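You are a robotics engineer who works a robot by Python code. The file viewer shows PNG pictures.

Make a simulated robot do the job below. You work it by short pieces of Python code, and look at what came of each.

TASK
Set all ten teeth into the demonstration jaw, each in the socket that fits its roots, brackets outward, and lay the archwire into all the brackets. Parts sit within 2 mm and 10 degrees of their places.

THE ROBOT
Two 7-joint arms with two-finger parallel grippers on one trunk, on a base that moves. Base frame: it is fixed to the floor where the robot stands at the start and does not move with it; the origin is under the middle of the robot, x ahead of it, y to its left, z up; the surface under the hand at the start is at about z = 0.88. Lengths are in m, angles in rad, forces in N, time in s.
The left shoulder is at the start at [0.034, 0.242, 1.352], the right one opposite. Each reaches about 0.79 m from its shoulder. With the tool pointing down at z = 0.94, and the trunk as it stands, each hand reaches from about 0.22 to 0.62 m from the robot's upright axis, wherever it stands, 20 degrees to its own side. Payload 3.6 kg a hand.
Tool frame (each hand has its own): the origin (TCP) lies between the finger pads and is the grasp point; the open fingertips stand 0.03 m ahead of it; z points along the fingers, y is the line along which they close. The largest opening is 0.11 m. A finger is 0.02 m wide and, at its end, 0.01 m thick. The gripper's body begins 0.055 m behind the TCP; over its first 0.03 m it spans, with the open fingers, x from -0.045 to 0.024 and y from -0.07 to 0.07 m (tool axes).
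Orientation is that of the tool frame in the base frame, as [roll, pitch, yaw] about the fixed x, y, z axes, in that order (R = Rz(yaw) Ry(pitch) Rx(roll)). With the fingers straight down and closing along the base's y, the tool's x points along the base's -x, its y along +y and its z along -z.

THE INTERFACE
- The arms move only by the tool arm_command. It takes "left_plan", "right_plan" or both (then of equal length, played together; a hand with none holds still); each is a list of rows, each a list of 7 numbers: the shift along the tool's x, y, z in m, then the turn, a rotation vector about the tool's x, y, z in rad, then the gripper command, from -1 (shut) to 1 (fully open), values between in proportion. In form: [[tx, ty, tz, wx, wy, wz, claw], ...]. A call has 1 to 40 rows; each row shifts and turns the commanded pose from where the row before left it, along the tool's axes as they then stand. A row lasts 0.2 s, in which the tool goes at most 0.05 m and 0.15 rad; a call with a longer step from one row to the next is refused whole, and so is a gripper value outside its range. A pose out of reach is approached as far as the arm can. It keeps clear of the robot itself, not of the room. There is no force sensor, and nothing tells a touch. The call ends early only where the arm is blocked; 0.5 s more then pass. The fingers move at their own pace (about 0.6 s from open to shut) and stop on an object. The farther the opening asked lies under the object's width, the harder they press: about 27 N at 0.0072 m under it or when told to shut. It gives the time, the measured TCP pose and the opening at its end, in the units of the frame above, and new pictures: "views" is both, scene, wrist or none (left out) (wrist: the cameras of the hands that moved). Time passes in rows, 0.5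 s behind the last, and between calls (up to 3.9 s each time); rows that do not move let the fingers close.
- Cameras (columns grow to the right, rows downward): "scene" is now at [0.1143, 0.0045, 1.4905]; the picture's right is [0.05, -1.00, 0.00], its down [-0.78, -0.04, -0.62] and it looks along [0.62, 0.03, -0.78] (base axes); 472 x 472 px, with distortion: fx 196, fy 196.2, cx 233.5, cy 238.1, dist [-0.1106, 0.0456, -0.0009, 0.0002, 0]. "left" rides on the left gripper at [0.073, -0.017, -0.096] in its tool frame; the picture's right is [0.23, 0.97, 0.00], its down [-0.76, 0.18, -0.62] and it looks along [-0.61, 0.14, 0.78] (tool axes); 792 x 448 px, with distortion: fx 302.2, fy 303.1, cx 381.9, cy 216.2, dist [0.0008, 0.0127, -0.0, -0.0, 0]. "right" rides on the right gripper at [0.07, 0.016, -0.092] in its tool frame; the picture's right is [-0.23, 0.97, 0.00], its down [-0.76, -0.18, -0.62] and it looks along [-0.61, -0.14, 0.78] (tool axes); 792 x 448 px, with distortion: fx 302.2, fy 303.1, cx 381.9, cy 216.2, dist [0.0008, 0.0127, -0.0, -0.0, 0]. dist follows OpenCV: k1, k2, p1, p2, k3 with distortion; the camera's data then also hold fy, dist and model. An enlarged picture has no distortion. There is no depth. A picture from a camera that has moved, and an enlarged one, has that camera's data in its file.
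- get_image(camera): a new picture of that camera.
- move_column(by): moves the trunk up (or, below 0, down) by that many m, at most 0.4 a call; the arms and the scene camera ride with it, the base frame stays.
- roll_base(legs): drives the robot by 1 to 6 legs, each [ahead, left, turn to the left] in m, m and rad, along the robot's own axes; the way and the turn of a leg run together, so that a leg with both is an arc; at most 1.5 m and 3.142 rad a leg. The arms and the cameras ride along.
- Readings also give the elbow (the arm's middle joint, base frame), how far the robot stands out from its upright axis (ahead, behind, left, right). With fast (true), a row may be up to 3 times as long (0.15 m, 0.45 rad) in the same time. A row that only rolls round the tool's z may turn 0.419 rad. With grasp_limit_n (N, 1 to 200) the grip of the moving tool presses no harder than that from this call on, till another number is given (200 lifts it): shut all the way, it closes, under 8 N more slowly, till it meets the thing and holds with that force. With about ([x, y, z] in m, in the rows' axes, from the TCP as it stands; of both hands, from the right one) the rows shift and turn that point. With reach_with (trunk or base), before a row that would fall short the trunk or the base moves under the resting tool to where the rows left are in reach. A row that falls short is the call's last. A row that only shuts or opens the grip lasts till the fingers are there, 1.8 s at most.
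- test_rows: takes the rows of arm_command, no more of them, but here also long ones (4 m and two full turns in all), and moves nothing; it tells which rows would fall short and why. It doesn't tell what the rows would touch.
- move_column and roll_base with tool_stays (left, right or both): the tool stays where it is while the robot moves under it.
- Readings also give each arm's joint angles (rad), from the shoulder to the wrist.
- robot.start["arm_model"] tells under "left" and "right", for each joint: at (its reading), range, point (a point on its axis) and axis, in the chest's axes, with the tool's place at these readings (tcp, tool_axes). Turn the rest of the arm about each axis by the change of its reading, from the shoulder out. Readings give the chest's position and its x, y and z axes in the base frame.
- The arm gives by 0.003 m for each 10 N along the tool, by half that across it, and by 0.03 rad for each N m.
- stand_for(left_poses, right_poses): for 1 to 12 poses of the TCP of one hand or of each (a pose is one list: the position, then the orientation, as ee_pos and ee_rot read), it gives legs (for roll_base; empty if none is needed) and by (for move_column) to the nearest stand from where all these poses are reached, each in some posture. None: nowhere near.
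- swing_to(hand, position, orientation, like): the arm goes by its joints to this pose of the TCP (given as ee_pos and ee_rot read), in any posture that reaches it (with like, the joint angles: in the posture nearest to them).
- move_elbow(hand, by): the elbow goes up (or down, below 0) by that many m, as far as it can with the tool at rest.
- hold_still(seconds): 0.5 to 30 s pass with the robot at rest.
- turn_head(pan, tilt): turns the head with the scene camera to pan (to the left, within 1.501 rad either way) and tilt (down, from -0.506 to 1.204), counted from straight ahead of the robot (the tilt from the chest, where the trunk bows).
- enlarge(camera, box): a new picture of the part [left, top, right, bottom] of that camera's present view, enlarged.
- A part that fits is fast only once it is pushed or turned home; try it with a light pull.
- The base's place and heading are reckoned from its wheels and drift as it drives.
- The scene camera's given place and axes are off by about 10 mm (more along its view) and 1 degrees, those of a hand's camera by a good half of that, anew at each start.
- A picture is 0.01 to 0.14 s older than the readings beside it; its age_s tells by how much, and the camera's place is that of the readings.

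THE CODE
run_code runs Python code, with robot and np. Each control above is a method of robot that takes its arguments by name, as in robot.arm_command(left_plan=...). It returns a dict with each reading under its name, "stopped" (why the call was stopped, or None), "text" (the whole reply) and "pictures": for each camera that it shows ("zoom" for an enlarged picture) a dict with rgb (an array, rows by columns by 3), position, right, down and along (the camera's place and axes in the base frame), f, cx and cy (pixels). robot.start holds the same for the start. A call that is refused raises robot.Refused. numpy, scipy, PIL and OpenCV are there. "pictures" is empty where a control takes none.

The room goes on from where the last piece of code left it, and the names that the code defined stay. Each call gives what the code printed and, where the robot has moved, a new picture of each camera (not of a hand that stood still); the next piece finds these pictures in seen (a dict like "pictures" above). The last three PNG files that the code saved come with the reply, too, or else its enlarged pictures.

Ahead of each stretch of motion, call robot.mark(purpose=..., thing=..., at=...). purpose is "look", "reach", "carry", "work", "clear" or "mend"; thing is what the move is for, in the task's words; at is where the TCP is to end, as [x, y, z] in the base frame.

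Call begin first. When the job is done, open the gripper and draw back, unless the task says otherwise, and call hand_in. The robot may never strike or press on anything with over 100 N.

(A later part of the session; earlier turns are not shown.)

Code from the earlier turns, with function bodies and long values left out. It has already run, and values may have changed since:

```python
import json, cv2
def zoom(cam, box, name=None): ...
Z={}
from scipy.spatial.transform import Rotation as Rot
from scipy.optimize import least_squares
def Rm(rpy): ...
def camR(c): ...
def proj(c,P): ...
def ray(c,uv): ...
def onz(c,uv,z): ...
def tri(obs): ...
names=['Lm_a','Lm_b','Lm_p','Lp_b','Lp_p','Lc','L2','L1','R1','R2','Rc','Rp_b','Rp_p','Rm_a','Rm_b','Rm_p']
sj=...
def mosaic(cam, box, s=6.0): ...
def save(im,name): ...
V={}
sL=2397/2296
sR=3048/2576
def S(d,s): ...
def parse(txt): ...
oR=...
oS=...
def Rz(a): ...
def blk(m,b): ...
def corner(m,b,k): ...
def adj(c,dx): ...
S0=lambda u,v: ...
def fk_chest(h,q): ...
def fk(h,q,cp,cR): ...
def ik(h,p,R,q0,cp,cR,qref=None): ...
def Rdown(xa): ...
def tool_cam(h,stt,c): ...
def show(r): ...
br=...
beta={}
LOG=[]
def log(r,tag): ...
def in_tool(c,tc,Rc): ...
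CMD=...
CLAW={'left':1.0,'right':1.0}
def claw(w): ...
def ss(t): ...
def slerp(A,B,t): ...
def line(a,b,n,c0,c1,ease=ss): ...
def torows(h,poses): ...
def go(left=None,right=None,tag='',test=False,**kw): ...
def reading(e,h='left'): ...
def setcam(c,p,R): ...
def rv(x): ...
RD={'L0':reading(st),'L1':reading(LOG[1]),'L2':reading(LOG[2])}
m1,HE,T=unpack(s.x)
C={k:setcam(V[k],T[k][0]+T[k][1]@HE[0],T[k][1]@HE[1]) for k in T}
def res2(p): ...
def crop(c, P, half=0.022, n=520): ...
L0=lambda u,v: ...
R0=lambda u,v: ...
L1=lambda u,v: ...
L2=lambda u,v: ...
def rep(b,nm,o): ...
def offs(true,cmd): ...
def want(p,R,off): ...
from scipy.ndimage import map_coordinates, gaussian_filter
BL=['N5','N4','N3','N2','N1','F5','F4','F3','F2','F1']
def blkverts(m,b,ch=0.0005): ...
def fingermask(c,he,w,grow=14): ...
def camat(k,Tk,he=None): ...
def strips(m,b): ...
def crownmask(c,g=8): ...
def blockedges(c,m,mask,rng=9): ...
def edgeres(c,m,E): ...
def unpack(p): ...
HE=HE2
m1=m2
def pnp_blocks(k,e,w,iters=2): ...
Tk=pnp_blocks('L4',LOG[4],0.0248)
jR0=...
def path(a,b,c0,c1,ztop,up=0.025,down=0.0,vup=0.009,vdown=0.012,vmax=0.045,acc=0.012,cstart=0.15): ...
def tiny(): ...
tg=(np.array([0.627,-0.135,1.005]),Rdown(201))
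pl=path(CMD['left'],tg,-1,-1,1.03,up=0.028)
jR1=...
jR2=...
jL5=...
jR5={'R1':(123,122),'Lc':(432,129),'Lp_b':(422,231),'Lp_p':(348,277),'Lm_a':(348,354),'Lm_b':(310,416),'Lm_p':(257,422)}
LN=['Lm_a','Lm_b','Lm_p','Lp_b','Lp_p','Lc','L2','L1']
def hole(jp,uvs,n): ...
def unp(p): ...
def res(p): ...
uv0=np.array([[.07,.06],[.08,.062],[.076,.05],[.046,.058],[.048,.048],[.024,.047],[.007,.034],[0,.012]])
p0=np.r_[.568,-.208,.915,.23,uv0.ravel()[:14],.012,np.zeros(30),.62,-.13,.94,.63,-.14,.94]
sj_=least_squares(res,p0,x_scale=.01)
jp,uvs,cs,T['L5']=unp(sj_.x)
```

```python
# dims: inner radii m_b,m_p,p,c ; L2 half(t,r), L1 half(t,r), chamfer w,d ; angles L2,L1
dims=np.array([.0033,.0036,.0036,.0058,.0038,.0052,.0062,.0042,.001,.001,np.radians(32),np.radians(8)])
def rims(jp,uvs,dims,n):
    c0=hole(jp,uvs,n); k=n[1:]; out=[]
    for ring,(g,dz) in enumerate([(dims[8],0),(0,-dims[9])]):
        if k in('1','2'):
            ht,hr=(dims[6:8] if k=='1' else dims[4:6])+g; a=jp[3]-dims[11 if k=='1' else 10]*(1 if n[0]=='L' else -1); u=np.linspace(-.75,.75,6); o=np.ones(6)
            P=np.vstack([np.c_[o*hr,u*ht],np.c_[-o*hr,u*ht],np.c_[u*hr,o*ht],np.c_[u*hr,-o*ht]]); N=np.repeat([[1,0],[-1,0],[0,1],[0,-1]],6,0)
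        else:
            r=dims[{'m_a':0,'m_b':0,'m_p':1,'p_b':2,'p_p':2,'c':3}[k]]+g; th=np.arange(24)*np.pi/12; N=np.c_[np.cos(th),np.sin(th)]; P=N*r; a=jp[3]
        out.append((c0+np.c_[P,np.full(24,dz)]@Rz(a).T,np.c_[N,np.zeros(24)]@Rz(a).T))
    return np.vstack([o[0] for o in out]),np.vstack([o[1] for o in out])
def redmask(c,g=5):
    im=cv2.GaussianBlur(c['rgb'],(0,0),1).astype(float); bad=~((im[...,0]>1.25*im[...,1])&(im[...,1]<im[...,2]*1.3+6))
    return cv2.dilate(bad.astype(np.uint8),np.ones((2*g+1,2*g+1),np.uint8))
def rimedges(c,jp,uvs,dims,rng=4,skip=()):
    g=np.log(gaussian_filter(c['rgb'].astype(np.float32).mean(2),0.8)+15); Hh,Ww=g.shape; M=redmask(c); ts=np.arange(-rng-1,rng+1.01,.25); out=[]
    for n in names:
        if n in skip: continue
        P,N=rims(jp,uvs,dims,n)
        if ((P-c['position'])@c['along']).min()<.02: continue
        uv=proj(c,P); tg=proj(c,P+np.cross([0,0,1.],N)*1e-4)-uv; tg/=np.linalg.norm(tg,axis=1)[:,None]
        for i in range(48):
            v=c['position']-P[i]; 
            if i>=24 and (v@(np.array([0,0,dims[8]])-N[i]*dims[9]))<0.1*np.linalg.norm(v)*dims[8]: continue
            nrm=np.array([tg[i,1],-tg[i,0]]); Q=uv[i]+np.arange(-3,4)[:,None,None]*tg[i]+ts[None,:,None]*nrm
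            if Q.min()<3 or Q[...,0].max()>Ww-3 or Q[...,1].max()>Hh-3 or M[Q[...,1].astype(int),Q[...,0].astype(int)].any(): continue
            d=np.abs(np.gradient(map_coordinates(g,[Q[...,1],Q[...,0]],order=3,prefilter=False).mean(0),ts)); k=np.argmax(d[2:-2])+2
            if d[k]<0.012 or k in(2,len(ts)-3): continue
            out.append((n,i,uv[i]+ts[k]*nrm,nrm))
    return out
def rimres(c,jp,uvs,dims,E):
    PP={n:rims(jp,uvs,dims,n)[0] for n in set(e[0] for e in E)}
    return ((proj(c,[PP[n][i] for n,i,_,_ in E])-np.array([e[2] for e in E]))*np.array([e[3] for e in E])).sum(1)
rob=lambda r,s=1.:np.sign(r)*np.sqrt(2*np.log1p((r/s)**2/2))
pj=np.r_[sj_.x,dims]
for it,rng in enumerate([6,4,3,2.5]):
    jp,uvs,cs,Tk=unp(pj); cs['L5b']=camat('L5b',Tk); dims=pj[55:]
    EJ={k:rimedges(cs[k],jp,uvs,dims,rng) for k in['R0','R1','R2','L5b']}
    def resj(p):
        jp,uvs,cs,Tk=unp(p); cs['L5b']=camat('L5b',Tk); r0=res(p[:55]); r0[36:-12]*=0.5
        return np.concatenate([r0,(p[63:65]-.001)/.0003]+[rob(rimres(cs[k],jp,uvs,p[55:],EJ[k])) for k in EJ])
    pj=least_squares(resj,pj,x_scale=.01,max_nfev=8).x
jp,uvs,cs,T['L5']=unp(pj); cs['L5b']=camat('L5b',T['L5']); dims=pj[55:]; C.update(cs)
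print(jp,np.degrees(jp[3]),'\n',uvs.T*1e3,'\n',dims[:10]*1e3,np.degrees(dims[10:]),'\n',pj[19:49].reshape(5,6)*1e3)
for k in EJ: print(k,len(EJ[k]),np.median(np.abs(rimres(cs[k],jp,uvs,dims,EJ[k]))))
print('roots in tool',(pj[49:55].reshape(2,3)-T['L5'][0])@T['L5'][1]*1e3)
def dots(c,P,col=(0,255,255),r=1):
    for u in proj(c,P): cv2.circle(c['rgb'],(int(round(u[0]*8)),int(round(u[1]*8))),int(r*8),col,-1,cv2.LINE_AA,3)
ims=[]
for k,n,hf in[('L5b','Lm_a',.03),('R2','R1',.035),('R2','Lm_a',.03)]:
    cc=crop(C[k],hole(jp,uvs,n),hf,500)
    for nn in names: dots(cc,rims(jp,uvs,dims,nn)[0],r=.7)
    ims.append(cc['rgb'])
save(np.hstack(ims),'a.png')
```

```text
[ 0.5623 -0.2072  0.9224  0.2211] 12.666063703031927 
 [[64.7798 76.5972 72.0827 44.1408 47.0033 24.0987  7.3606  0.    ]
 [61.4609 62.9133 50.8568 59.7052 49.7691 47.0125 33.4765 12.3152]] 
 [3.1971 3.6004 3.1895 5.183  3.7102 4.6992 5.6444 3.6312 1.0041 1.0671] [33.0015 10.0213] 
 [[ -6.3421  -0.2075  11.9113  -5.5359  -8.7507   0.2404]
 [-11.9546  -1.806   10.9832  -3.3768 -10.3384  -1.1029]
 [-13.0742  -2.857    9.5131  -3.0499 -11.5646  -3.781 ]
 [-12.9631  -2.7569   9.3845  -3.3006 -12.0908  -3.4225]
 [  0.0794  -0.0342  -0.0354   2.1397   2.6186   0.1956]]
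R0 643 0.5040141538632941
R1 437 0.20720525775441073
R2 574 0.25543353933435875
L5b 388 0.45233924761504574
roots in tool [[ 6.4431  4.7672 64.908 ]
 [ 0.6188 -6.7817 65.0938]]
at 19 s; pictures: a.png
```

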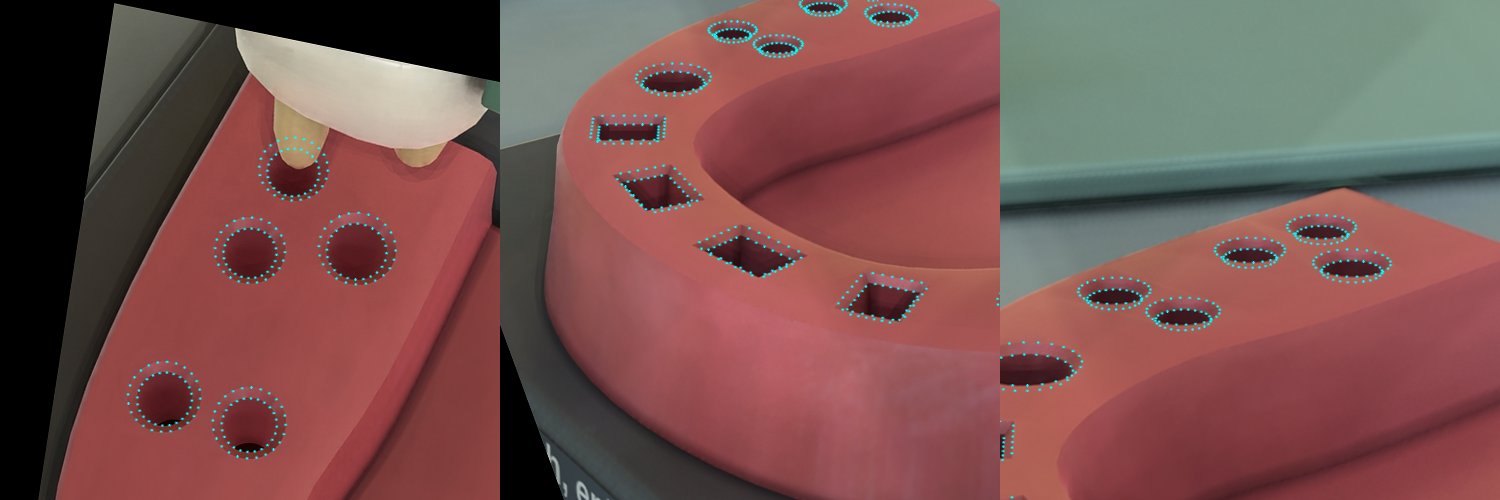

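```python
def seg(c,A,B,col=(0,255,255)):
    u=proj(c,[A,B])*8; cv2.line(c['rgb'],tuple(int(x) for x in u[0]),tuple(int(x) for x in u[1]),col,1,cv2.LINE_AA,3)
def pnp_jaw(k,e,skip=()):
    rd=reading(e); d0=np.r_[0,0,0,.002,.0026,0]; d=d0.copy()
    for rng in[16,7,3]:
        Ek=rimedges(camat(k,(rd[0]+d[:3],rv(d[3:])@rd[1])),jp,uvs,dims,rng,skip)
        f=lambda d:np.r_[rob(rimres(camat(k,(rd[0]+d[:3],rv(d[3:])@rd[1])),jp,uvs,dims,Ek),rng/4),(d-d0)[:3]/.0007,(d-d0)[3:]/.002]
        d=least_squares(f,d,x_scale=.001).x
    Tk=(rd[0]+d[:3],rv(d[3:])@rd[1]); T[k]=Tk; C[k]=camat(k,Tk)
    print(k,'n',len(Ek),'med',np.median(np.abs(rimres(C[k],jp,uvs,dims,Ek))).round(2),'vs reading',d*1e3,'vs cmd',(Tk[0]-e['cmd']['left'][0])*1e3,np.degrees(Rot.from_matrix(Tk[1]@e['cmd']['left'][1].T).as_rotvec()))
    return Tk
RP=(C['R5']['position'].copy(),camR(C['R5']))
def pnp_right(k,skip=()):
    c0=setcam(V[k],*RP); d=np.zeros(6)
    for rng in[8,3]:
        Ek=rimedges(adj(c0,d),jp,uvs,dims,rng,skip)
        if len(Ek)<10: break
        d=least_squares(lambda d:np.r_[rob(rimres(adj(c0,d),jp,uvs,dims,Ek),rng/4),d[:3]/.0003,d[3:]/.001],d,x_scale=.001).x
    C[k]=adj(c0,d); print(k,'n',len(Ek),d*1e3); return C[k]
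pnp_right('R5')
tips=pj[49:55].reshape(2,3); ims=[]
for k in['L5','R5']:
    cc=crop(C[k],tips.mean(0)+[0,0,.016],.026,650)
    for t_ in tips: seg(cc,t_,t_+[0,0,.02])
    ims.append(cc['rgb'])
save(np.hstack(ims),'a.png')
print(np.degrees(Rot.from_matrix(T['L5'][1]@Rdown(201).T).as_rotvec()),T['L5'][0]-CMD['left'][0])
```

```text
R5 n 309 [-0.2283 -0.2544  0.2073 -0.2197  0.9238 -1.0185]
[-0.2121  0.2907 -0.2825] [-0.0001 -0.0005 -0.0006]
at 19 s; pictures: a.png
```

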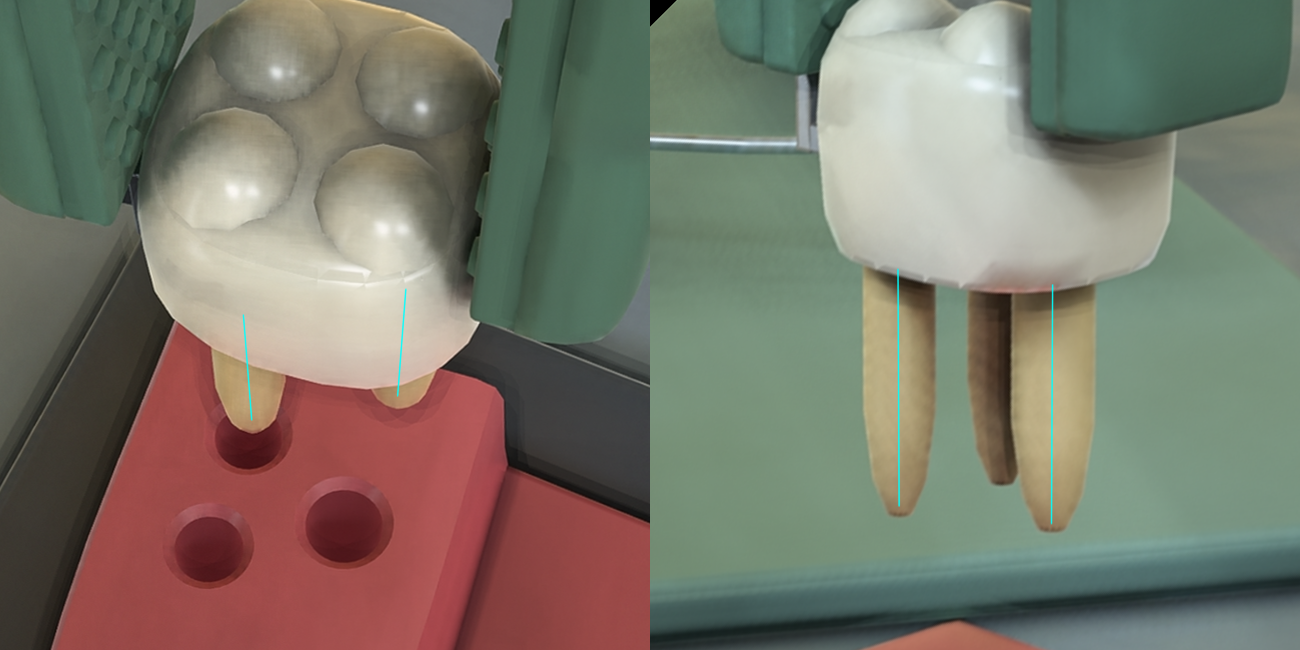

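```python
tips=np.array([tri([(C['L5'],a),(C['R5'],b)])[0] for a,b in[((1309,700),(424,459)),((1174,731),(329,526))]])
H=np.array([hole(jp,uvs,n) for n in['Lm_a','Lm_p']])
ang=lambda d:np.degrees(np.arctan2(d[1],d[0]))
print((tips-H)*1e3,ang(tips[0]-tips[1]),ang(H[0]-H[1]))
tipT=(tips-T['L5'][0])@T['L5'][1]; print(tipT*1e3)
dyaw=np.radians(ang(H[0]-H[1])-ang(tips[0]-tips[1]))
Rw=Rz(dyaw)@T['L5'][1]
pw=H.mean(0)+[0,0,-0.001]-Rw@tipT.mean(0)
OFF=offs(T['L5'],CMD['left']); tg=want(pw,Rw,OFF); print(np.degrees(dyaw),(tg[0]-CMD['left'][0])*1e3)
def desc(tg,n,c0,c1,k=1.7):
    a=CMD['left']; return [(a[0]+(tg[0]-a[0])*np.array([ss(i/n*k),ss(i/n*k),ss(i/n)]),slerp(a[1],tg[1],ss(i/n*k)),c0+(c1-c0)*i/n) for i in range(1,n+1)]
robot.mark(purpose='carry',thing='molar tooth',at=[float(x) for x in pw-[0,0,.02]])
e=go(desc(tg,5,-1,-1),None,'tipLm')
def boxof(cam,e,P,half):
    uv=proj(e['cam_'+cam],P)[0]; return [uv[0]-half[0],uv[1]-half[1],uv[0]+half[0],uv[1]+half[1]]
V['L6']=mosaic('left',[325,20,457,210]); V['R6']=mosaic('right',[640,60,772,195])
pnp_jaw('L6',e); pnp_right('R6')
ims=[]
for k in['L6','R6']:
    cc=crop(C[k],H.mean(0)+[0,0,.008],.024,600)
    for t_ in tipT@T['L6'][1].T+T['L6'][0]: seg(cc,t_,t_+[0,0,.02])
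    for n in LN[:3]: seg(cc,hole(jp,uvs,n),hole(jp,uvs,n)+[0,0,.012],(255,255,0))
    ims.append(cc['rgb'])
save(np.hstack(ims),'a.png'); print((tipT@T['L6'][1].T+T['L6'][0]-H)*1e3)
```

```text
[[ 6.9532 -0.5376 16.9448]
 [ 7.0555 -0.5443 16.7396]] 137.50638693265955 137.22068612987778
[[ 6.3048  4.7421 65.0641]
 [ 0.4647 -6.8228 65.2534]]
-0.28570080278177556 [ -6.9927   0.5309 -17.847 ]
stopped: None t 20.2 chest [0.2407, -0.2224, 1.2521] q [1.175, 0.452, -1.225, 1.89, 2.002, -2.264, 2.494]
left ee [0.6186, -0.1353, 0.9861] [-3.137, -0.006, -2.778] w 0.0248 fk-ee [1.1145 0.2826 1.5269] cam in tool [ 70.7422 -14.7204 -95.8107] [-0.5688 -0.4487  1.2862]
right ee [0.5676, -0.4394, 0.9753] [2.836, 0.217, -2.971] w 0.0058 fk-ee [-0.0288 -0.6245 -0.3184] cam in tool [ 70.6347  15.0177 -92.7684] [-0.4782 -0.6039  1.7258]
left ee-cmd mm [-1.4073 -0.8309 -1.053 ] deg [-0.3694  0.227   0.1188]
L6 n 189 med 0.52 vs reading [ 0.0081  0.4054  0.4492  1.8694 -0.1499 -3.5952] vs cmd [-0.8419 -0.2841  0.1597] [-0.2161  0.1785 -0.0132]
R6 n 259 [-0.2251 -0.2033  0.1313  0.1959  0.7847 -0.9301]
[[-0.6461  0.1894 -0.1436]
 [-0.546   0.1795 -0.3304]]
at 20 s; pictures: scene, left, a.png
```

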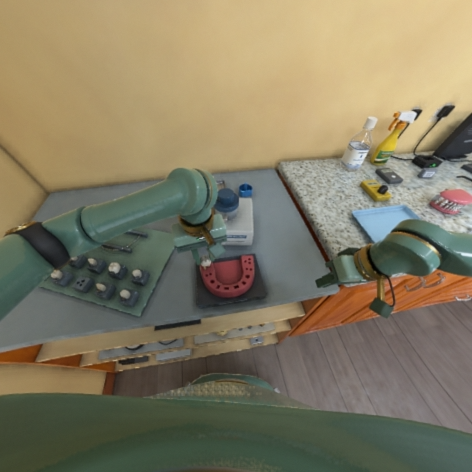

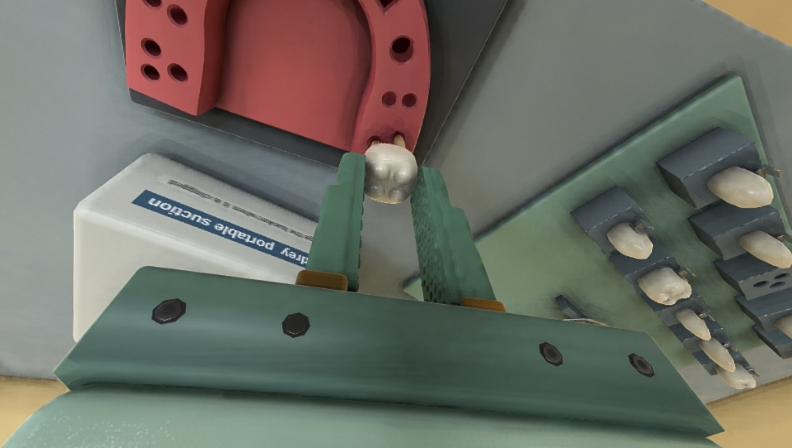

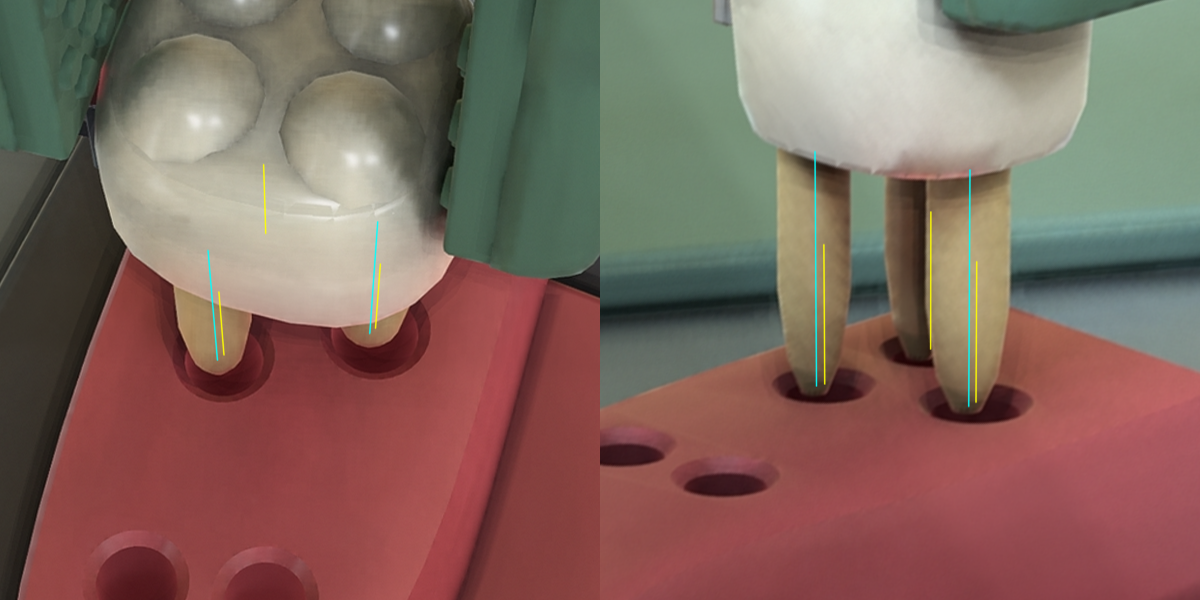

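```python
p,R=CMD['left']; dz=(jp[2]+0.0428)-T['L6'][0][2]; print(dz)
tg=(p+[0.0007,-0.00025,dz],R)
robot.mark(purpose='carry',thing='molar tooth',at=[float(x) for x in tg[0]])
e=go(desc(tg,7,-1,-1,k=3),None,'inLm')
V['L7']=mosaic('left',[325,40,457,215]); V['R7']=mosaic('right',[640,60,772,195])
pnp_jaw('L7',e); pnp_right('R7')
print('tcp above jaw',(T['L7'][0][2]-jp[2])*1e3,(tipT@T['L7'][1].T+T['L7'][0]-H)*1e3)
save(np.hstack([crop(C[k],H.mean(0)+[0,0,.008],.024,600)['rgb'] for k in['L7','R7']]),'a.png')
```

```text
-0.02210221413416047
stopped: None t 22.0 chest [0.24, -0.2224, 1.2531] q [1.101, 0.44, -1.203, 1.862, 1.925, -2.255, 2.447]
left ee [0.6205, -0.135, 0.9656] [-3.138, -0.007, -2.775] w 0.0248 fk-ee [-0.6157 -0.0227  0.2406] cam in tool [ 71.7534 -15.0339 -94.3466] [-0.5666 -0.45    1.2875]
right ee [0.5673, -0.4394, 0.9754] [2.836, 0.217, -2.971] w 0.0058 fk-ee [-0.3136 -0.5825 -0.5285] cam in tool [ 70.6563  14.9883 -92.6753] [-0.4785 -0.6042  1.7256]
left ee-cmd mm [-0.2073 -0.2809  0.5493] deg [-0.3366  0.3004  0.2906]
L7 n 136 med 0.6 vs reading [ 0.1879  0.0157  0.2182  0.679   1.6793 -4.6366] vs cmd [-0.3272 -0.2765  0.8878] [-0.2668  0.4359  0.0062]
R7 n 203 [-0.5914 -0.1448  0.1239  0.3224  0.3529 -0.9525]
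tcp above jaw 43.528151171003394 [[  0.2758  -0.1129 -21.4841]
 [  0.3779  -0.1198 -21.7061]]
at 22 s; pictures: scene, left, a.png
```

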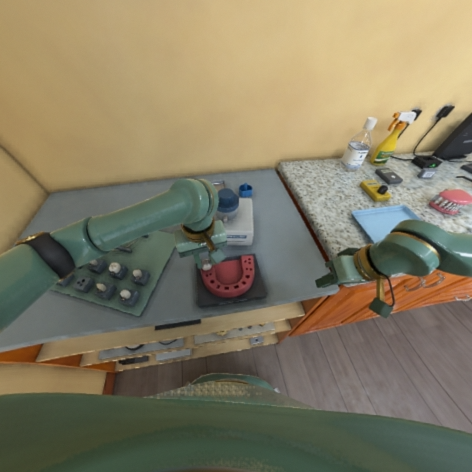

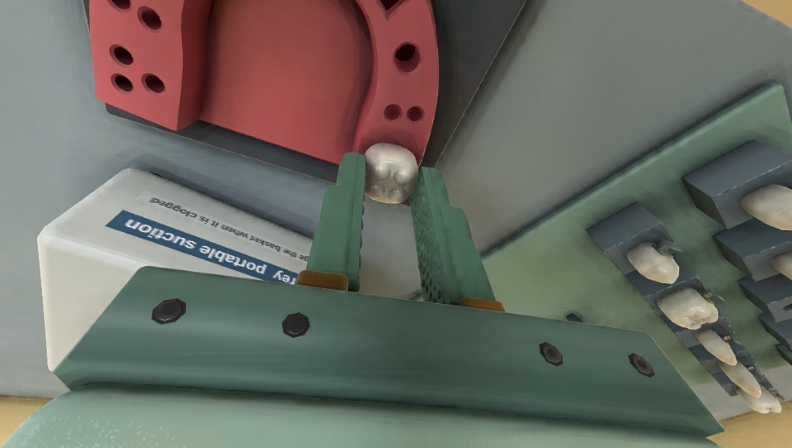

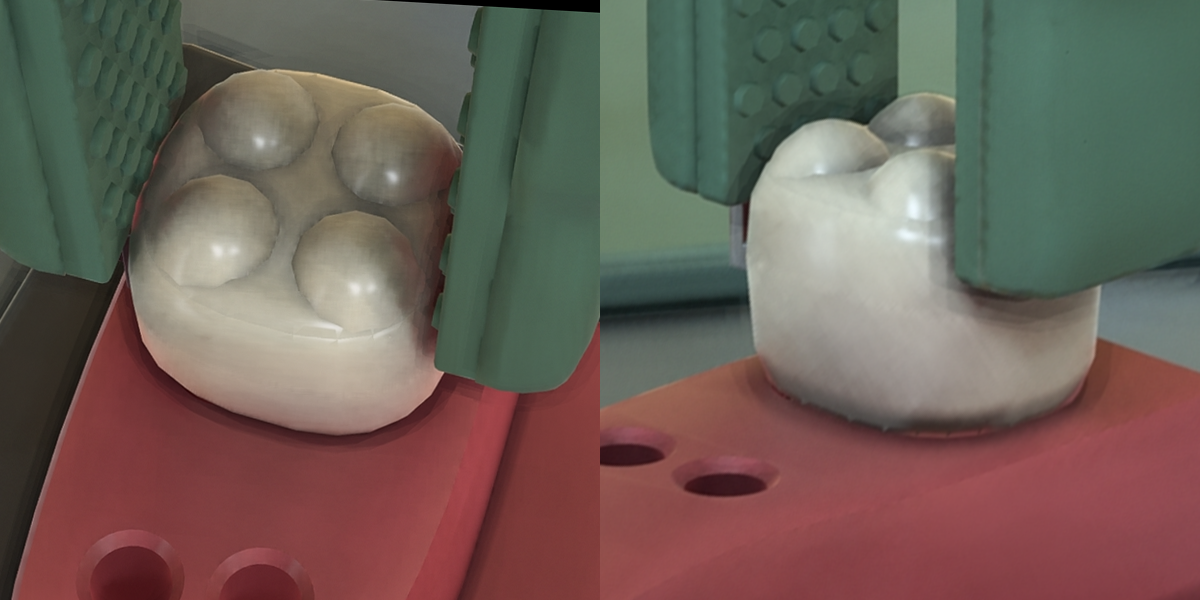

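```python
p,R=CMD['left']; tg=(p+[-0.0002,0,-0.002],R)
robot.mark(purpose='work',thing='molar tooth',at=[float(x) for x in tg[0]])
e=go(desc(tg,2,-1,-1),None,'pressLm')
V['L8']=mosaic('left',[325,40,457,215]); V['R8']=mosaic('right',[640,60,772,195])
pnp_jaw('L8',e); pnp_right('R8')
print('tcp above jaw',(T['L8'][0][2]-jp[2])*1e3)
def shift(ka,kb,P,half=.006):
    a=crop(C[ka],P,half,200)['rgb'].astype(np.float32).mean(2); b=crop(C[kb],P,half,200)['rgb'].astype(np.float32).mean(2)
    M=np.eye(2,3,dtype=np.float32); cc,M=cv2.findTransformECC(a,b,M,cv2.MOTION_TRANSLATION,(3,100,1e-5),None,3); return M[:,2]*half*2/200*1e3*[1,-1],cc
cen=(hole(jp,uvs,'Lm_a')+hole(jp,uvs,'Lm_b')+2*hole(jp,uvs,'Lm_p'))/4
print(shift('R7','R8',cen+[-.007,0,.018],.005))
save(np.hstack([crop(C[k],H.mean(0)+[0,0,.008],.024,600)['rgb'] for k in['L8','R8']]),'a.png')
```

```text
stopped: None t 22.6 chest [0.2382, -0.2226, 1.255] q [1.101, 0.44, -1.203, 1.862, 1.922, -2.253, 2.445]
left ee [0.6204, -0.135, 0.9656] [-3.138, -0.006, -2.777] w 0.0248 fk-ee [-1.805  -0.3856  2.2682] cam in tool [ 71.8157 -15.1046 -94.3172] [-0.5668 -0.4504  1.2852]
right ee [0.567, -0.4393, 0.9756] [2.836, 0.217, -2.971] w 0.0058 fk-ee [-1.68   -0.9176  1.3092] cam in tool [ 70.6563  14.9883 -92.6753] [-0.4788 -0.6044  1.7253]
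left ee-cmd mm [-0.1073 -0.2809  2.5493] deg [-0.316   0.2472  0.1759]
L8 n 133 med 0.6 vs reading [ 0.8017  0.1673 -0.7977  0.9496  1.3271 -3.516 ] vs cmd [-0.208  -0.3064  2.8857] [-0.2616  0.3215  0.0022]
R8 n 207 [-0.797  -0.1232  0.1587  0.4534  0.3586 -0.8985]
tcp above jaw 43.52597988050311
(array([ 0.0076, -0.0334]), 0.9931427470649878)
at 23 s; pictures: scene, a.png
```

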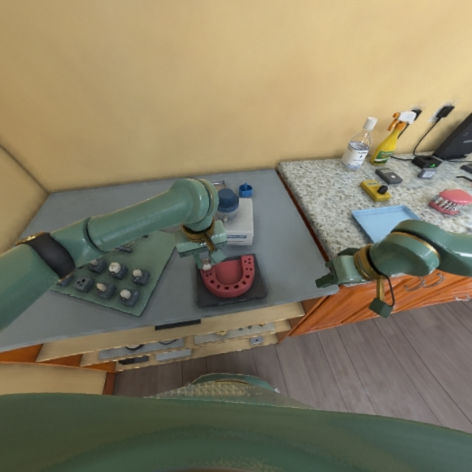

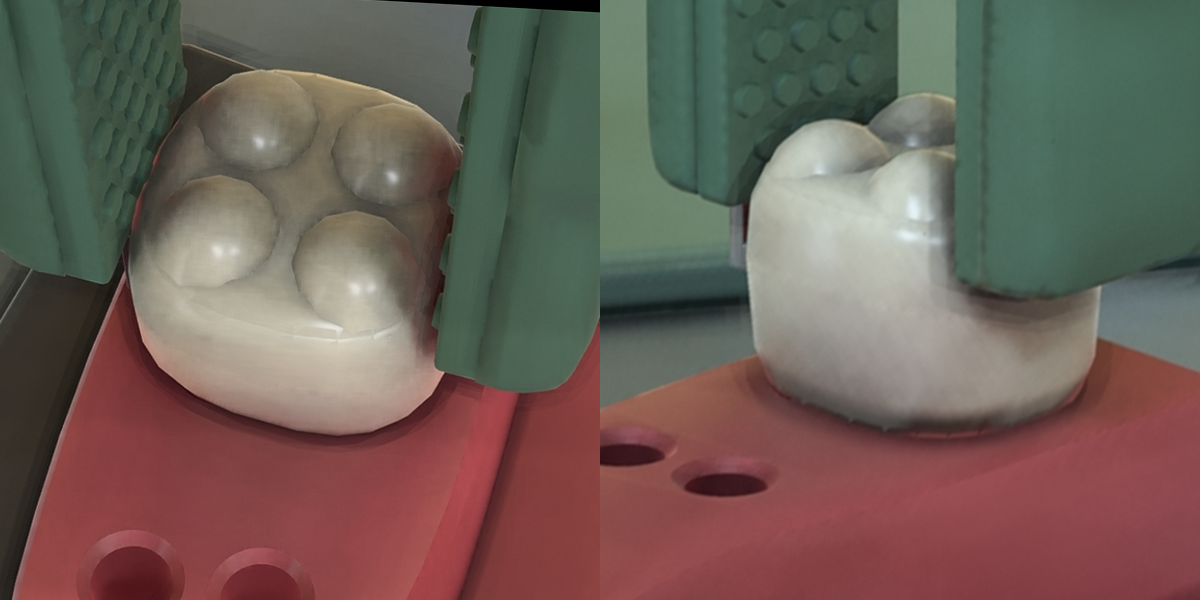

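```python
p,R=CMD['left']; tg=(p+[0,0,0.0044],R)
robot.mark(purpose='work',thing='molar tooth',at=[float(x) for x in tg[0]])
e=go(desc(tg,3,-1,-1),None,'pullLm')
V['R9']=mosaic('right',[640,60,772,195]); pnp_right('R9')
print(shift('R7','R9',cen+[-.007,0,.018],.005))
save(np.hstack([crop(C[k],H.mean(0)+[0,0,.008],.024,400)['rgb'] for k in['R8','R9']]),'a.png')
```

```text
stopped: None t 23.9 chest [0.2408, -0.2225, 1.2539] q [1.112, 0.44, -1.208, 1.862, 1.934, -2.255, 2.452]
left ee [0.621, -0.1361, 0.9673] [-3.14, -0.005, -2.778] w 0.0248 fk-ee [0.1482 0.6803 1.7962] cam in tool [ 71.5408 -15.3769 -96.0191] [-0.5672 -0.4473  1.2855]
right ee [0.5676, -0.4394, 0.9754] [2.836, 0.217, -2.971] w 0.0058 fk-ee [-0.134  -0.9515  0.0148] cam in tool [ 70.6347  15.0177 -92.7684] [-0.4784 -0.604   1.7257]
left ee-cmd mm [ 0.4927 -1.3809 -0.1507] deg [-0.1884  0.2344  0.1183]
R9 n 208 [-0.2905 -0.1961  0.1699  0.1976  0.4059 -1.0192]
(array([0.5269, 1.715 ]), 0.9715037045675898)
at 24 s; pictures: scene, a.png
```

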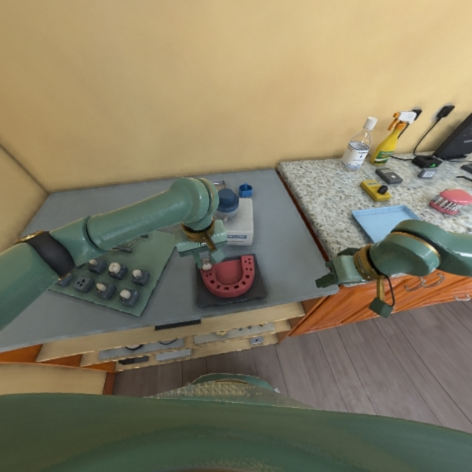

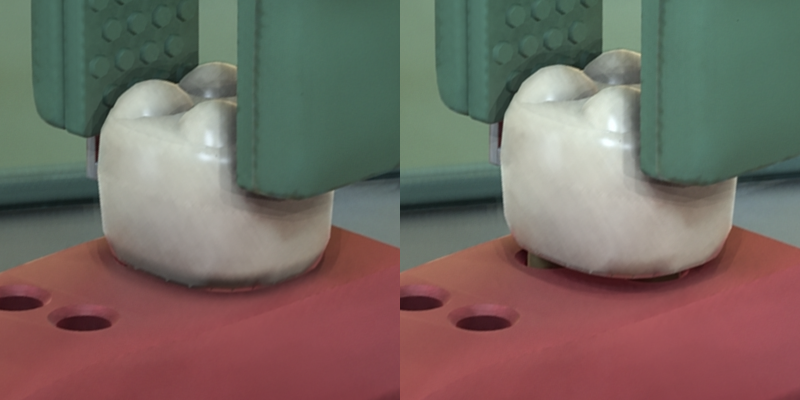

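```python
for k in['L0','L1','L2','L3']: C[k]=camat(k,T[k])
for b,uv in br.items():
    P=onz(C['L0'],(np.array(uv)+.5)*sL-.5,m1[2]+0.0133); c=blk(m1,b); d1=(P[0]+P[1])/2-c; d2=(P[2]+P[3])/2-c
    print(b,'plate %.1f %.1f lip %.1f %.1f'%(ang(d1)%360,np.hypot(*d1[:2])*1e3,ang(d2)%360,np.hypot(*d2[:2])*1e3),end=' | ')
    beta[b]=(ang(d1+2*d2))%360
print()
for b,k,uv in[('F1','L1',[(1373,1493),(1381,1515)]),('F2','L1',[(1096,1186),(1117,1223)]),('F4','L1',[(301,194),(354,238)]),('F3','L2',[(413,342),(433,402)]),('N2','L2',[(1147,862),(1169,896)])]:
    d=onz(C[k],uv,m1[2]+.0135).mean(0)-blk(m1,b); print(b,ang(d)%360,np.hypot(*d[:2]))
p,R=CMD['left']; tg=(p+[-0.0003,0,-0.0026],R)
robot.mark(purpose='carry',thing='molar tooth',at=[float(x) for x in tg[0]])
e=go(desc(tg,2,-1,-1),None,'seatLm')
OFFM=(np.array([-.0003,-.0003,-.0006]),rv(np.radians([-.12,.15,.05])))
def pregrasp(b,xa,h): return want(blk(m1,b)+[0,0,h+0.03],Rdown(xa),OFFM)
p,R=CMD['left']; w=claw(0.031)
robot.mark(purpose='clear',thing='molar tooth',at=[float(x) for x in p+[0,0,.015]])
e=go([(p,R,w),(p,R,w)],None,'openLm')
V['R10']=mosaic('right',[640,60,772,195]); pnp_right('R10'); print(shift('R7','R10',cen+[-.007,0,.018],.005))
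save(np.hstack([crop(C[k],H.mean(0)+[0,0,.008],.024,400)['rgb'] for k in['R8','R10']]),'a.png')
```

```text
N5 plate 165.0 9.5 lip 167.6 15.6 | N4 plate 159.7 7.2 lip 162.1 13.2 | N3 plate 153.5 14.4 lip 153.5 20.4 | N2 plate 195.3 11.6 lip 194.8 18.0 | N1 plate 186.5 8.0 lip 184.4 14.3 | F5 plate 191.7 9.2 lip 194.9 15.4 | F4 plate 180.0 13.7 lip 179.9 19.8 | F3 plate 170.8 7.0 lip 170.6 13.3 | F2 plate 160.4 8.1 lip 162.3 13.7 | F1 plate 152.6 11.7 lip 152.9 17.8 | 
F1 150.57137646011904 0.01689190293592474
F2 167.34441677274773 0.013782464265680637
F4 181.585549657027 0.020085954126422084
F3 170.8927647132148 0.013815205732293006
N2 195.1670334490998 0.017655158240541147
stopped: None t 24.5 chest [0.2408, -0.2225, 1.2539] q [1.107, 0.442, -1.21, 1.869, 1.922, -2.25, 2.452]
left ee [0.6199, -0.1345, 0.9667] [-3.137, -0.003, -2.774] w 0.0248 fk-ee [ 0.1124 -1.0126  0.7865] cam in tool [ 69.6588 -16.6867 -94.1158] [-0.568  -0.4493  1.2881]
right ee [0.5677, -0.4394, 0.9754] [2.836, 0.217, -2.971] w 0.0058 fk-ee [-0.234  -0.9619  0.0148] cam in tool [ 70.6347  15.0177 -92.7684] [-0.4782 -0.6039  1.7258]
left ee-cmd mm [-0.3073  0.2191  1.8493] deg [-0.3086  0.0657  0.3476]
stopped: None t 25.3 chest [0.2406, -0.2225, 1.2539] q [1.107, 0.442, -1.211, 1.868, 1.923, -2.251, 2.452]
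left ee [0.62, -0.1349, 0.9662] [-3.139, -0.003, -2.774] w 0.0315 fk-ee [-0.2442 -0.2933  0.9623] cam in tool [ 72.2404 -16.2506 -93.1419] [-0.5693 -0.448   1.2904]
right ee [0.5675, -0.4394, 0.9753] [2.836, 0.217, -2.971] w 0.0058 fk-ee [-0.1847 -0.9269  0.1849] cam in tool [ 70.6347  15.0177 -92.7684] [-0.4783 -0.6039  1.7256]
left ee-cmd mm [-0.2073 -0.1809  1.3493] deg [-0.2015  0.1066  0.3474]
R10 n 199 [-0.3768 -0.242   0.0924  0.1157  0.4279 -0.9749]
(array([-0.0831, -0.1753]), 0.9612985622219105)
at 25 s; pictures: scene, left, a.png
```

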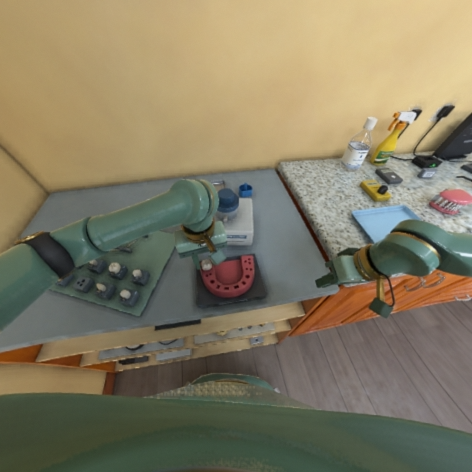

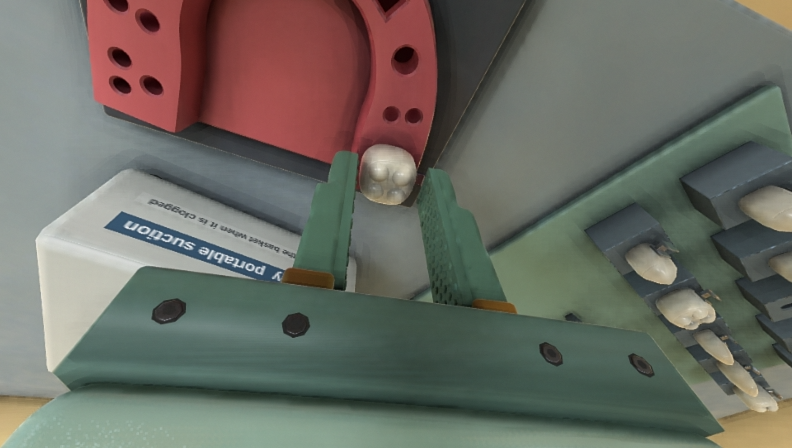

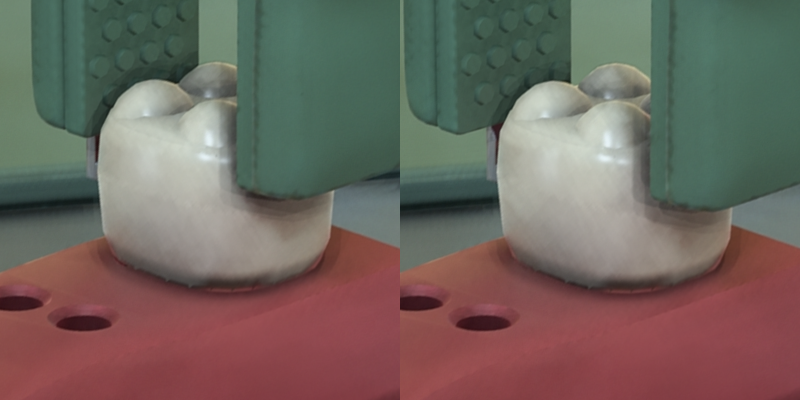

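```python
tg=pregrasp('F1',241.3,0.0160)
pl=path(CMD['left'],tg,CLAW['left'],claw(0.029),1.0,up=0.012,down=0.016,vup=0.015,vdown=0.008); print(len(pl),go(pl,test=True)['text'])
robot.mark(purpose='reach',thing='premolar tooth',at=[float(x) for x in tg[0]])
e=go(pl,None,'atF1')
NV=[10]
def lookpick(b,e,wide=True):
    NV[0]+=1; k='L%d'%NV[0]; V[k]=mosaic('left',[222,25,470,235] if wide else [325,100,457,235])
    Tk=pnp_blocks(k,e,e['left_width']); C[k]=camat(k,Tk); d=Tk[1].T@(blk(m1,b)-Tk[0]); print(k,'block in tool',d*1e3,'tool y angle',ang(Tk[1][:,1])%360)
    return k,d
def bracket(c0,R,rp,rl,hp=.0129,hl=.0135):
    P=np.array([[rp,-.0044,hp],[rp,.0044,hp],[rl,-.0033,hl],[rl,.0033,hl]]); return c0+P@R.T
k,d=lookpick('F1',e)
cc=crop(C[k],blk(m1,'F1')+[0,0,.008],.026,700); dots(cc,bracket(blk(m1,'F1'),Rz(np.radians(151.3)),.0107,.0177),r=2)
save(cc['rgb'],'a.png')
```

```text
17 every row is in reach
stopped: None t 29.1 chest [0.2407, -0.2223, 1.2537] q [0.803, 1.26, -0.763, 1.332, 1.908, -1.791, 1.6]
left ee [0.6349, 0.3472, 0.9565] [3.141, 0.001, -2.076] w 0.029 fk-ee [-0.4306 -1.0517  1.9084] cam in tool [ 71.8969 -15.6486 -95.5812] [-0.5677 -0.4509  1.286 ]
right ee [0.5675, -0.4392, 0.9754] [2.836, 0.217, -2.971] w 0.0058 fk-ee [-0.134  -0.9761 -0.1413] cam in tool [ 70.6347  15.0177 -92.7684] [-0.4782 -0.604   1.7256]
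left ee-cmd mm [-0.859  -0.3961 -2.013 ] deg [-0.0531  0.1524 -0.1959]
L11 n 18 med 1.12 vs reading [-0.9506 -0.411  -0.3347  0.5529 -0.8323  0.3291] vs cmd [-2.0249 -1.333  -1.3936] [-0.058   0.0183 -0.1596]
L11 block in tool [-1.6456 -0.9426 45.212 ] tool y angle 151.09106395134586
at 29 s; pictures: scene, left, a.png
```

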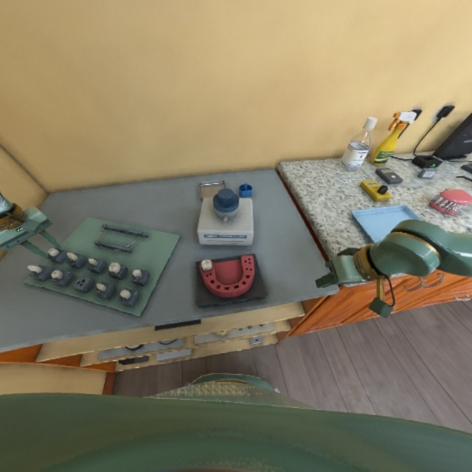

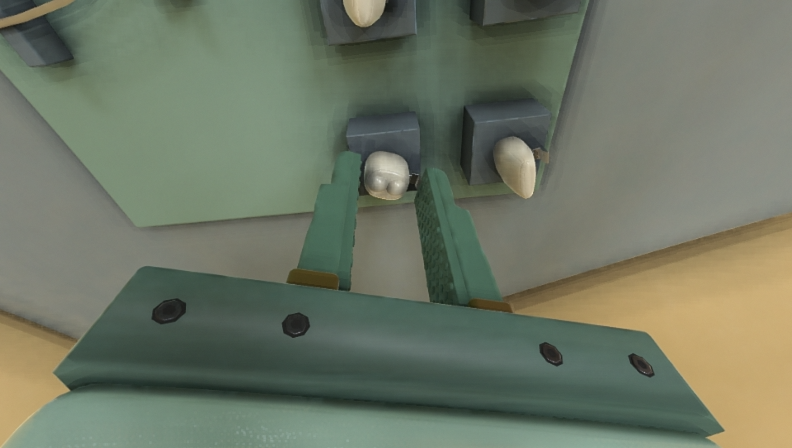

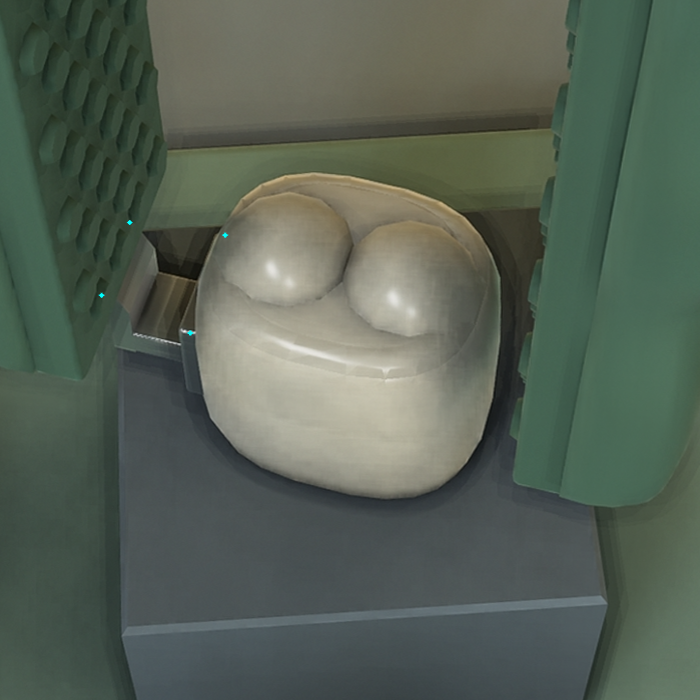

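```python
def lookpick(b,e):
    NV[0]+=1; k='L%d'%NV[0]; c=e['cam_left']
    us=[proj(c,blk(m1,x))[0] for x in BL if (blk(m1,x)-c['position'])@c['along']>0.05]; us=np.array([u for u in us if 150<u[0]<620 and -20<u[1]<260])
    V[k]=mosaic('left',[us[:,0].min()-52,us[:,1].min()-50,us[:,0].max()+52,min(275,max(220,us[:,1].max()+40))])
    Tk=pnp_blocks(k,e,e['left_width'],iters=3); C[k]=camat(k,Tk); d=Tk[1].T@(blk(m1,b)-Tk[0]); print(k,'block in tool',d*1e3,'tool y angle',ang(Tk[1][:,1])%360)
    return k,d
k,d=lookpick('F1',e)
def drawblk(cc,b):
    for A,ni,nj in strips(m1,b):
        if nj[2]>.5: seg(cc,A[2],A[3])
cc=crop(C[k],blk(m1,'F1')+[0,0,.008],.028,600); dots(cc,bracket(blk(m1,'F1'),Rz(np.radians(151.3)),.0107,.0177),r=2); drawblk(cc,'F1')
c2=crop(C[k],blk(m1,'N1')+[0,0,.008],.028,600); dots(c2,bracket(blk(m1,'N1'),Rz(np.radians(184.5)),.0077,.0145),r=2); drawblk(c2,'N1')
save(np.hstack([cc['rgb'],c2['rgb']]),'a.png')
```

```text
L12 n 28 med 0.67 vs reading [-0.6007 -0.3978 -0.3444  0.4249  0.0599  2.4915] vs cmd [-1.675  -1.3198 -1.4032] [-0.0655  0.0693 -0.0357]
L12 block in tool [-1.488  -0.6786 45.2002] tool y angle 151.21500374123679
at 29 s; pictures: a.png
```

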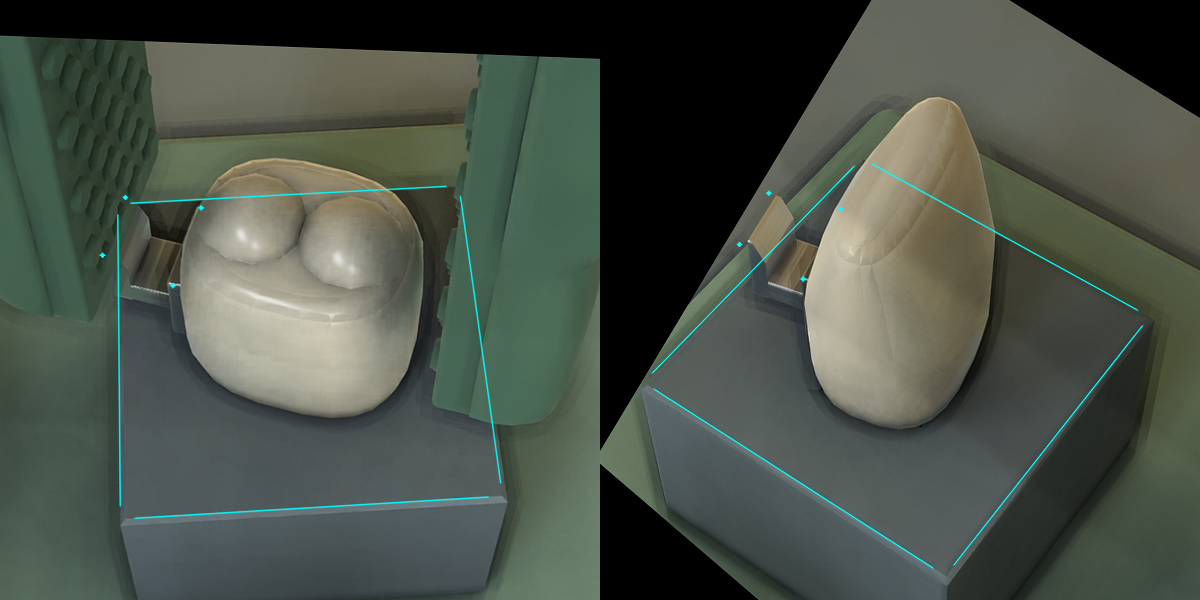

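```python
def grip(dv,thing,tag,f=15):
    p,R=CMD['left']; q=p+R@np.array(dv)
    robot.mark(purpose='reach',thing=thing,at=[float(x) for x in q])
    return go([(q,R,CLAW['left']),(q,R,-1),(q,R,-1)],None,tag,grasp_limit_n=f)
e=grip([-.0013,-.0005,.0008],'premolar tooth','gripF1')
k,d=lookpick('F1',e)
cc=crop(C[k],blk(m1,'F1')+[0,0,.008],.024,600); dots(cc,bracket(blk(m1,'F1'),Rz(np.radians(151.3)),.0107,.0177),r=2); save(cc['rgb'],'a.png')
```

```text
stopped: None t 30.2 chest [0.2408, -0.2223, 1.2537] q [0.808, 1.255, -0.761, 1.321, 1.908, -1.798, 1.595]
left ee [0.635, 0.3475, 0.9573] [3.141, 0.001, -2.076] w 0.0201 fk-ee [0.5672 0.1952 1.6302] cam in tool [ 71.115  -17.2732 -93.8814] [-0.5642 -0.4506  1.2871]
right ee [0.5676, -0.4393, 0.9754] [2.836, 0.217, -2.971] w 0.0058 fk-ee [-0.1586 -0.8761 -0.1764] cam in tool [ 70.6347  15.0177 -92.7684] [-0.4781 -0.6039  1.7257]
left ee-cmd mm [-1.8247 -0.9971 -0.4177] deg [-0.0531  0.1524 -0.1959]
L13 n 25 med 0.47 vs reading [-0.0303 -0.4971 -0.819   0.6587 -0.4418  1.7627] vs cmd [-1.5715 -1.3966 -0.4216] [-0.0596  0.0652 -0.0946]
L13 block in tool [-0.1968 -0.0496 45.3846] tool y angle 151.15635429442918
at 30 s; pictures: scene, left, a.png
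```

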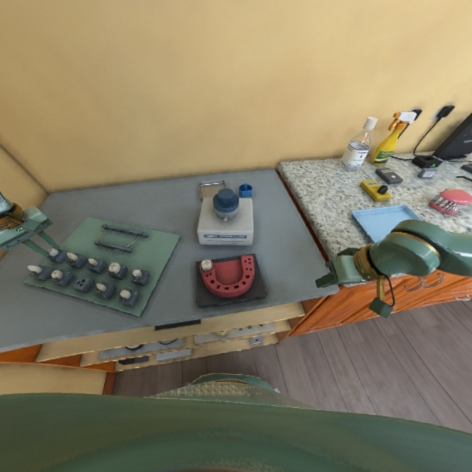

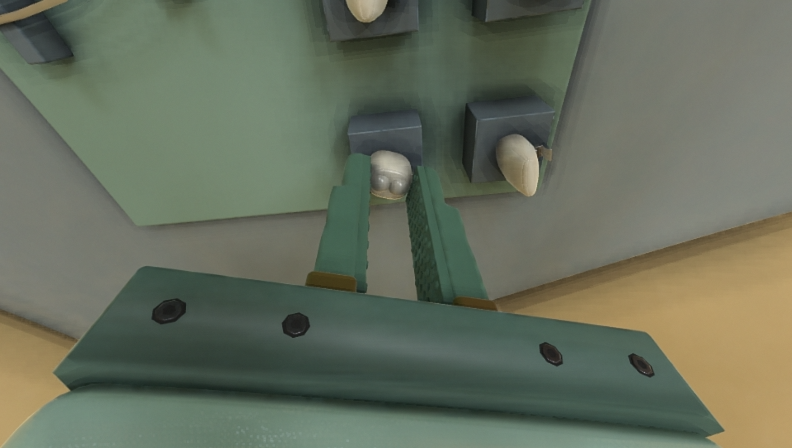

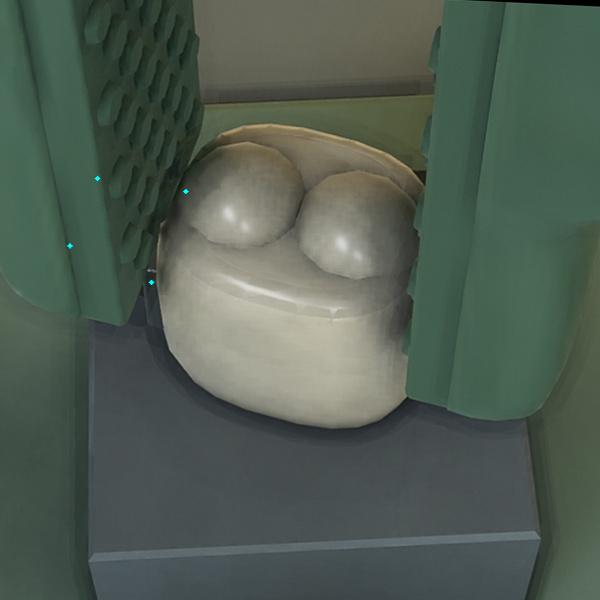

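```python
SOCK={}
def socket(n):
    sg=1 if n[0]=='L' else -1; k=n[1:]
    if k=='m':
        a,b,p=[hole(jp,uvs,n+'_'+x) for x in 'abp']; c0=(a+b+2*p)/4; be=180+np.degrees(jp[3])-sg*83.0
    elif k=='p':
        a,p=[hole(jp,uvs,n+'_'+x) for x in 'bp']; c0=(a+p)/2; be=ang(a-p)%360
    else:
        c0=hole(jp,uvs,n); be=180+np.degrees(jp[3])-sg*{'1':np.degrees(dims[11]),'2':np.degrees(dims[10]),'c':CANG}[k]
    return c0,be
CANG=58.0
OFFJ=(np.array([-.0004,-.0004,0.0]),rv(np.radians([-.22,.22,0])))
def carry(n,opt,zt,thing,tag,above=0.027):
    c0,be=socket(n); tg=want(c0+[0,0,zt+above],Rdown(be+opt),OFFJ)
    pl=path(CMD['left'],tg,-1,-1,1.035,up=0.026,down=0.008); t_=go(pl,test=True)['text']; print(len(pl),t_)
    assert t_.startswith('every')
    robot.mark(purpose='carry',thing=thing,at=[float(x) for x in c0+[0,0,zt]])
    return go(pl,None,tag)
def lookjaw(n,e,up=.012,half=.026,size=650,skip=()):
    NV[0]+=1; kl,kr='L%d'%NV[0],'R%d'%NV[0]; c0,be=socket(n); c=e['cam_left']
    us=np.array([proj(c,hole(jp,uvs,x))[0] for x in names if np.linalg.norm(hole(jp,uvs,x)-c0)<0.075]); us=np.array([u for u in us if 200<u[0]<580 and 0<u[1]<260]+[[365,130],[415,190]])
    V[kl]=mosaic('left',[us[:,0].min()-18,us[:,1].min()-18,us[:,0].max()+18,us[:,1].max()+18])
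    u=proj(e['cam_right'],[c0+[.013,.003,-.01],c0+[.013,.003,.04]]); 
    V[kr]=mosaic('right',[min(u[:,0].min()-50,600),min(u[:,1].min()-45,75),max(u[:,0].max()+40,720),max(u[:,1].max()+40,170)])
    pnp_jaw(kl,e,skip); pnp_right(kr,skip)
    cl,cr=[crop(C[k],c0+[0,0,up],half,size) for k in(kl,kr)]
    return kl,kr,cl,cr
def showc(cs,n,name='a.png',extra=None):
    ims=[]
    for cc in cs:
        cc=dict(cc,rgb=cc['rgb'].copy())
        for x in names:
            if x.startswith(n): dots(cc,[hole(jp,uvs,x)],(255,255,0),1.5)
        if extra: extra(cc)
        ims.append(cc['rgb'])
    save(np.hstack(ims),name)
e=carry('Lp',90,0.0454,'premolar tooth','hoverLp')
kl,kr,cl,cr=lookjaw('Lp',e,up=.02); showc([cl,cr],'Lp')
```

```text
19 every row is in reach
stopped: None t 34.3 chest [0.2405, -0.2226, 1.2522] q [1.227, 0.452, -1.293, 1.981, 2.042, -2.25, 2.742]
left ee [0.5937, -0.1442, 0.9962] [3.138, 0.001, -2.638] w 0.0201 fk-ee [-0.5837 -0.3632  0.0972] cam in tool [ 72.2576 -15.9674 -95.1303] [-0.5656 -0.4517  1.2877]
right ee [0.5676, -0.4394, 0.9754] [2.836, 0.217, -2.971] w 0.0058 fk-ee [-0.2532 -0.8245 -0.3535] cam in tool [ 70.6347  15.0177 -92.7684] [-0.4782 -0.6038  1.7257]
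left ee-cmd mm [-1.4676 -0.8465  1.3896] deg [-0.0122  0.2687  0.1169]
L14 n 204 med 0.55 vs reading [ 0.2468 -0.1149  0.4704  2.568   1.4064 -5.5215] vs cmd [-1.5126 -1.143   1.9086] [ 0.1641  0.3426 -0.2484]
R14 n 259 [-0.1941 -0.216   0.2952 -0.0082  1.4462 -0.7113]
at 34 s; pictures: scene, left, a.png
```

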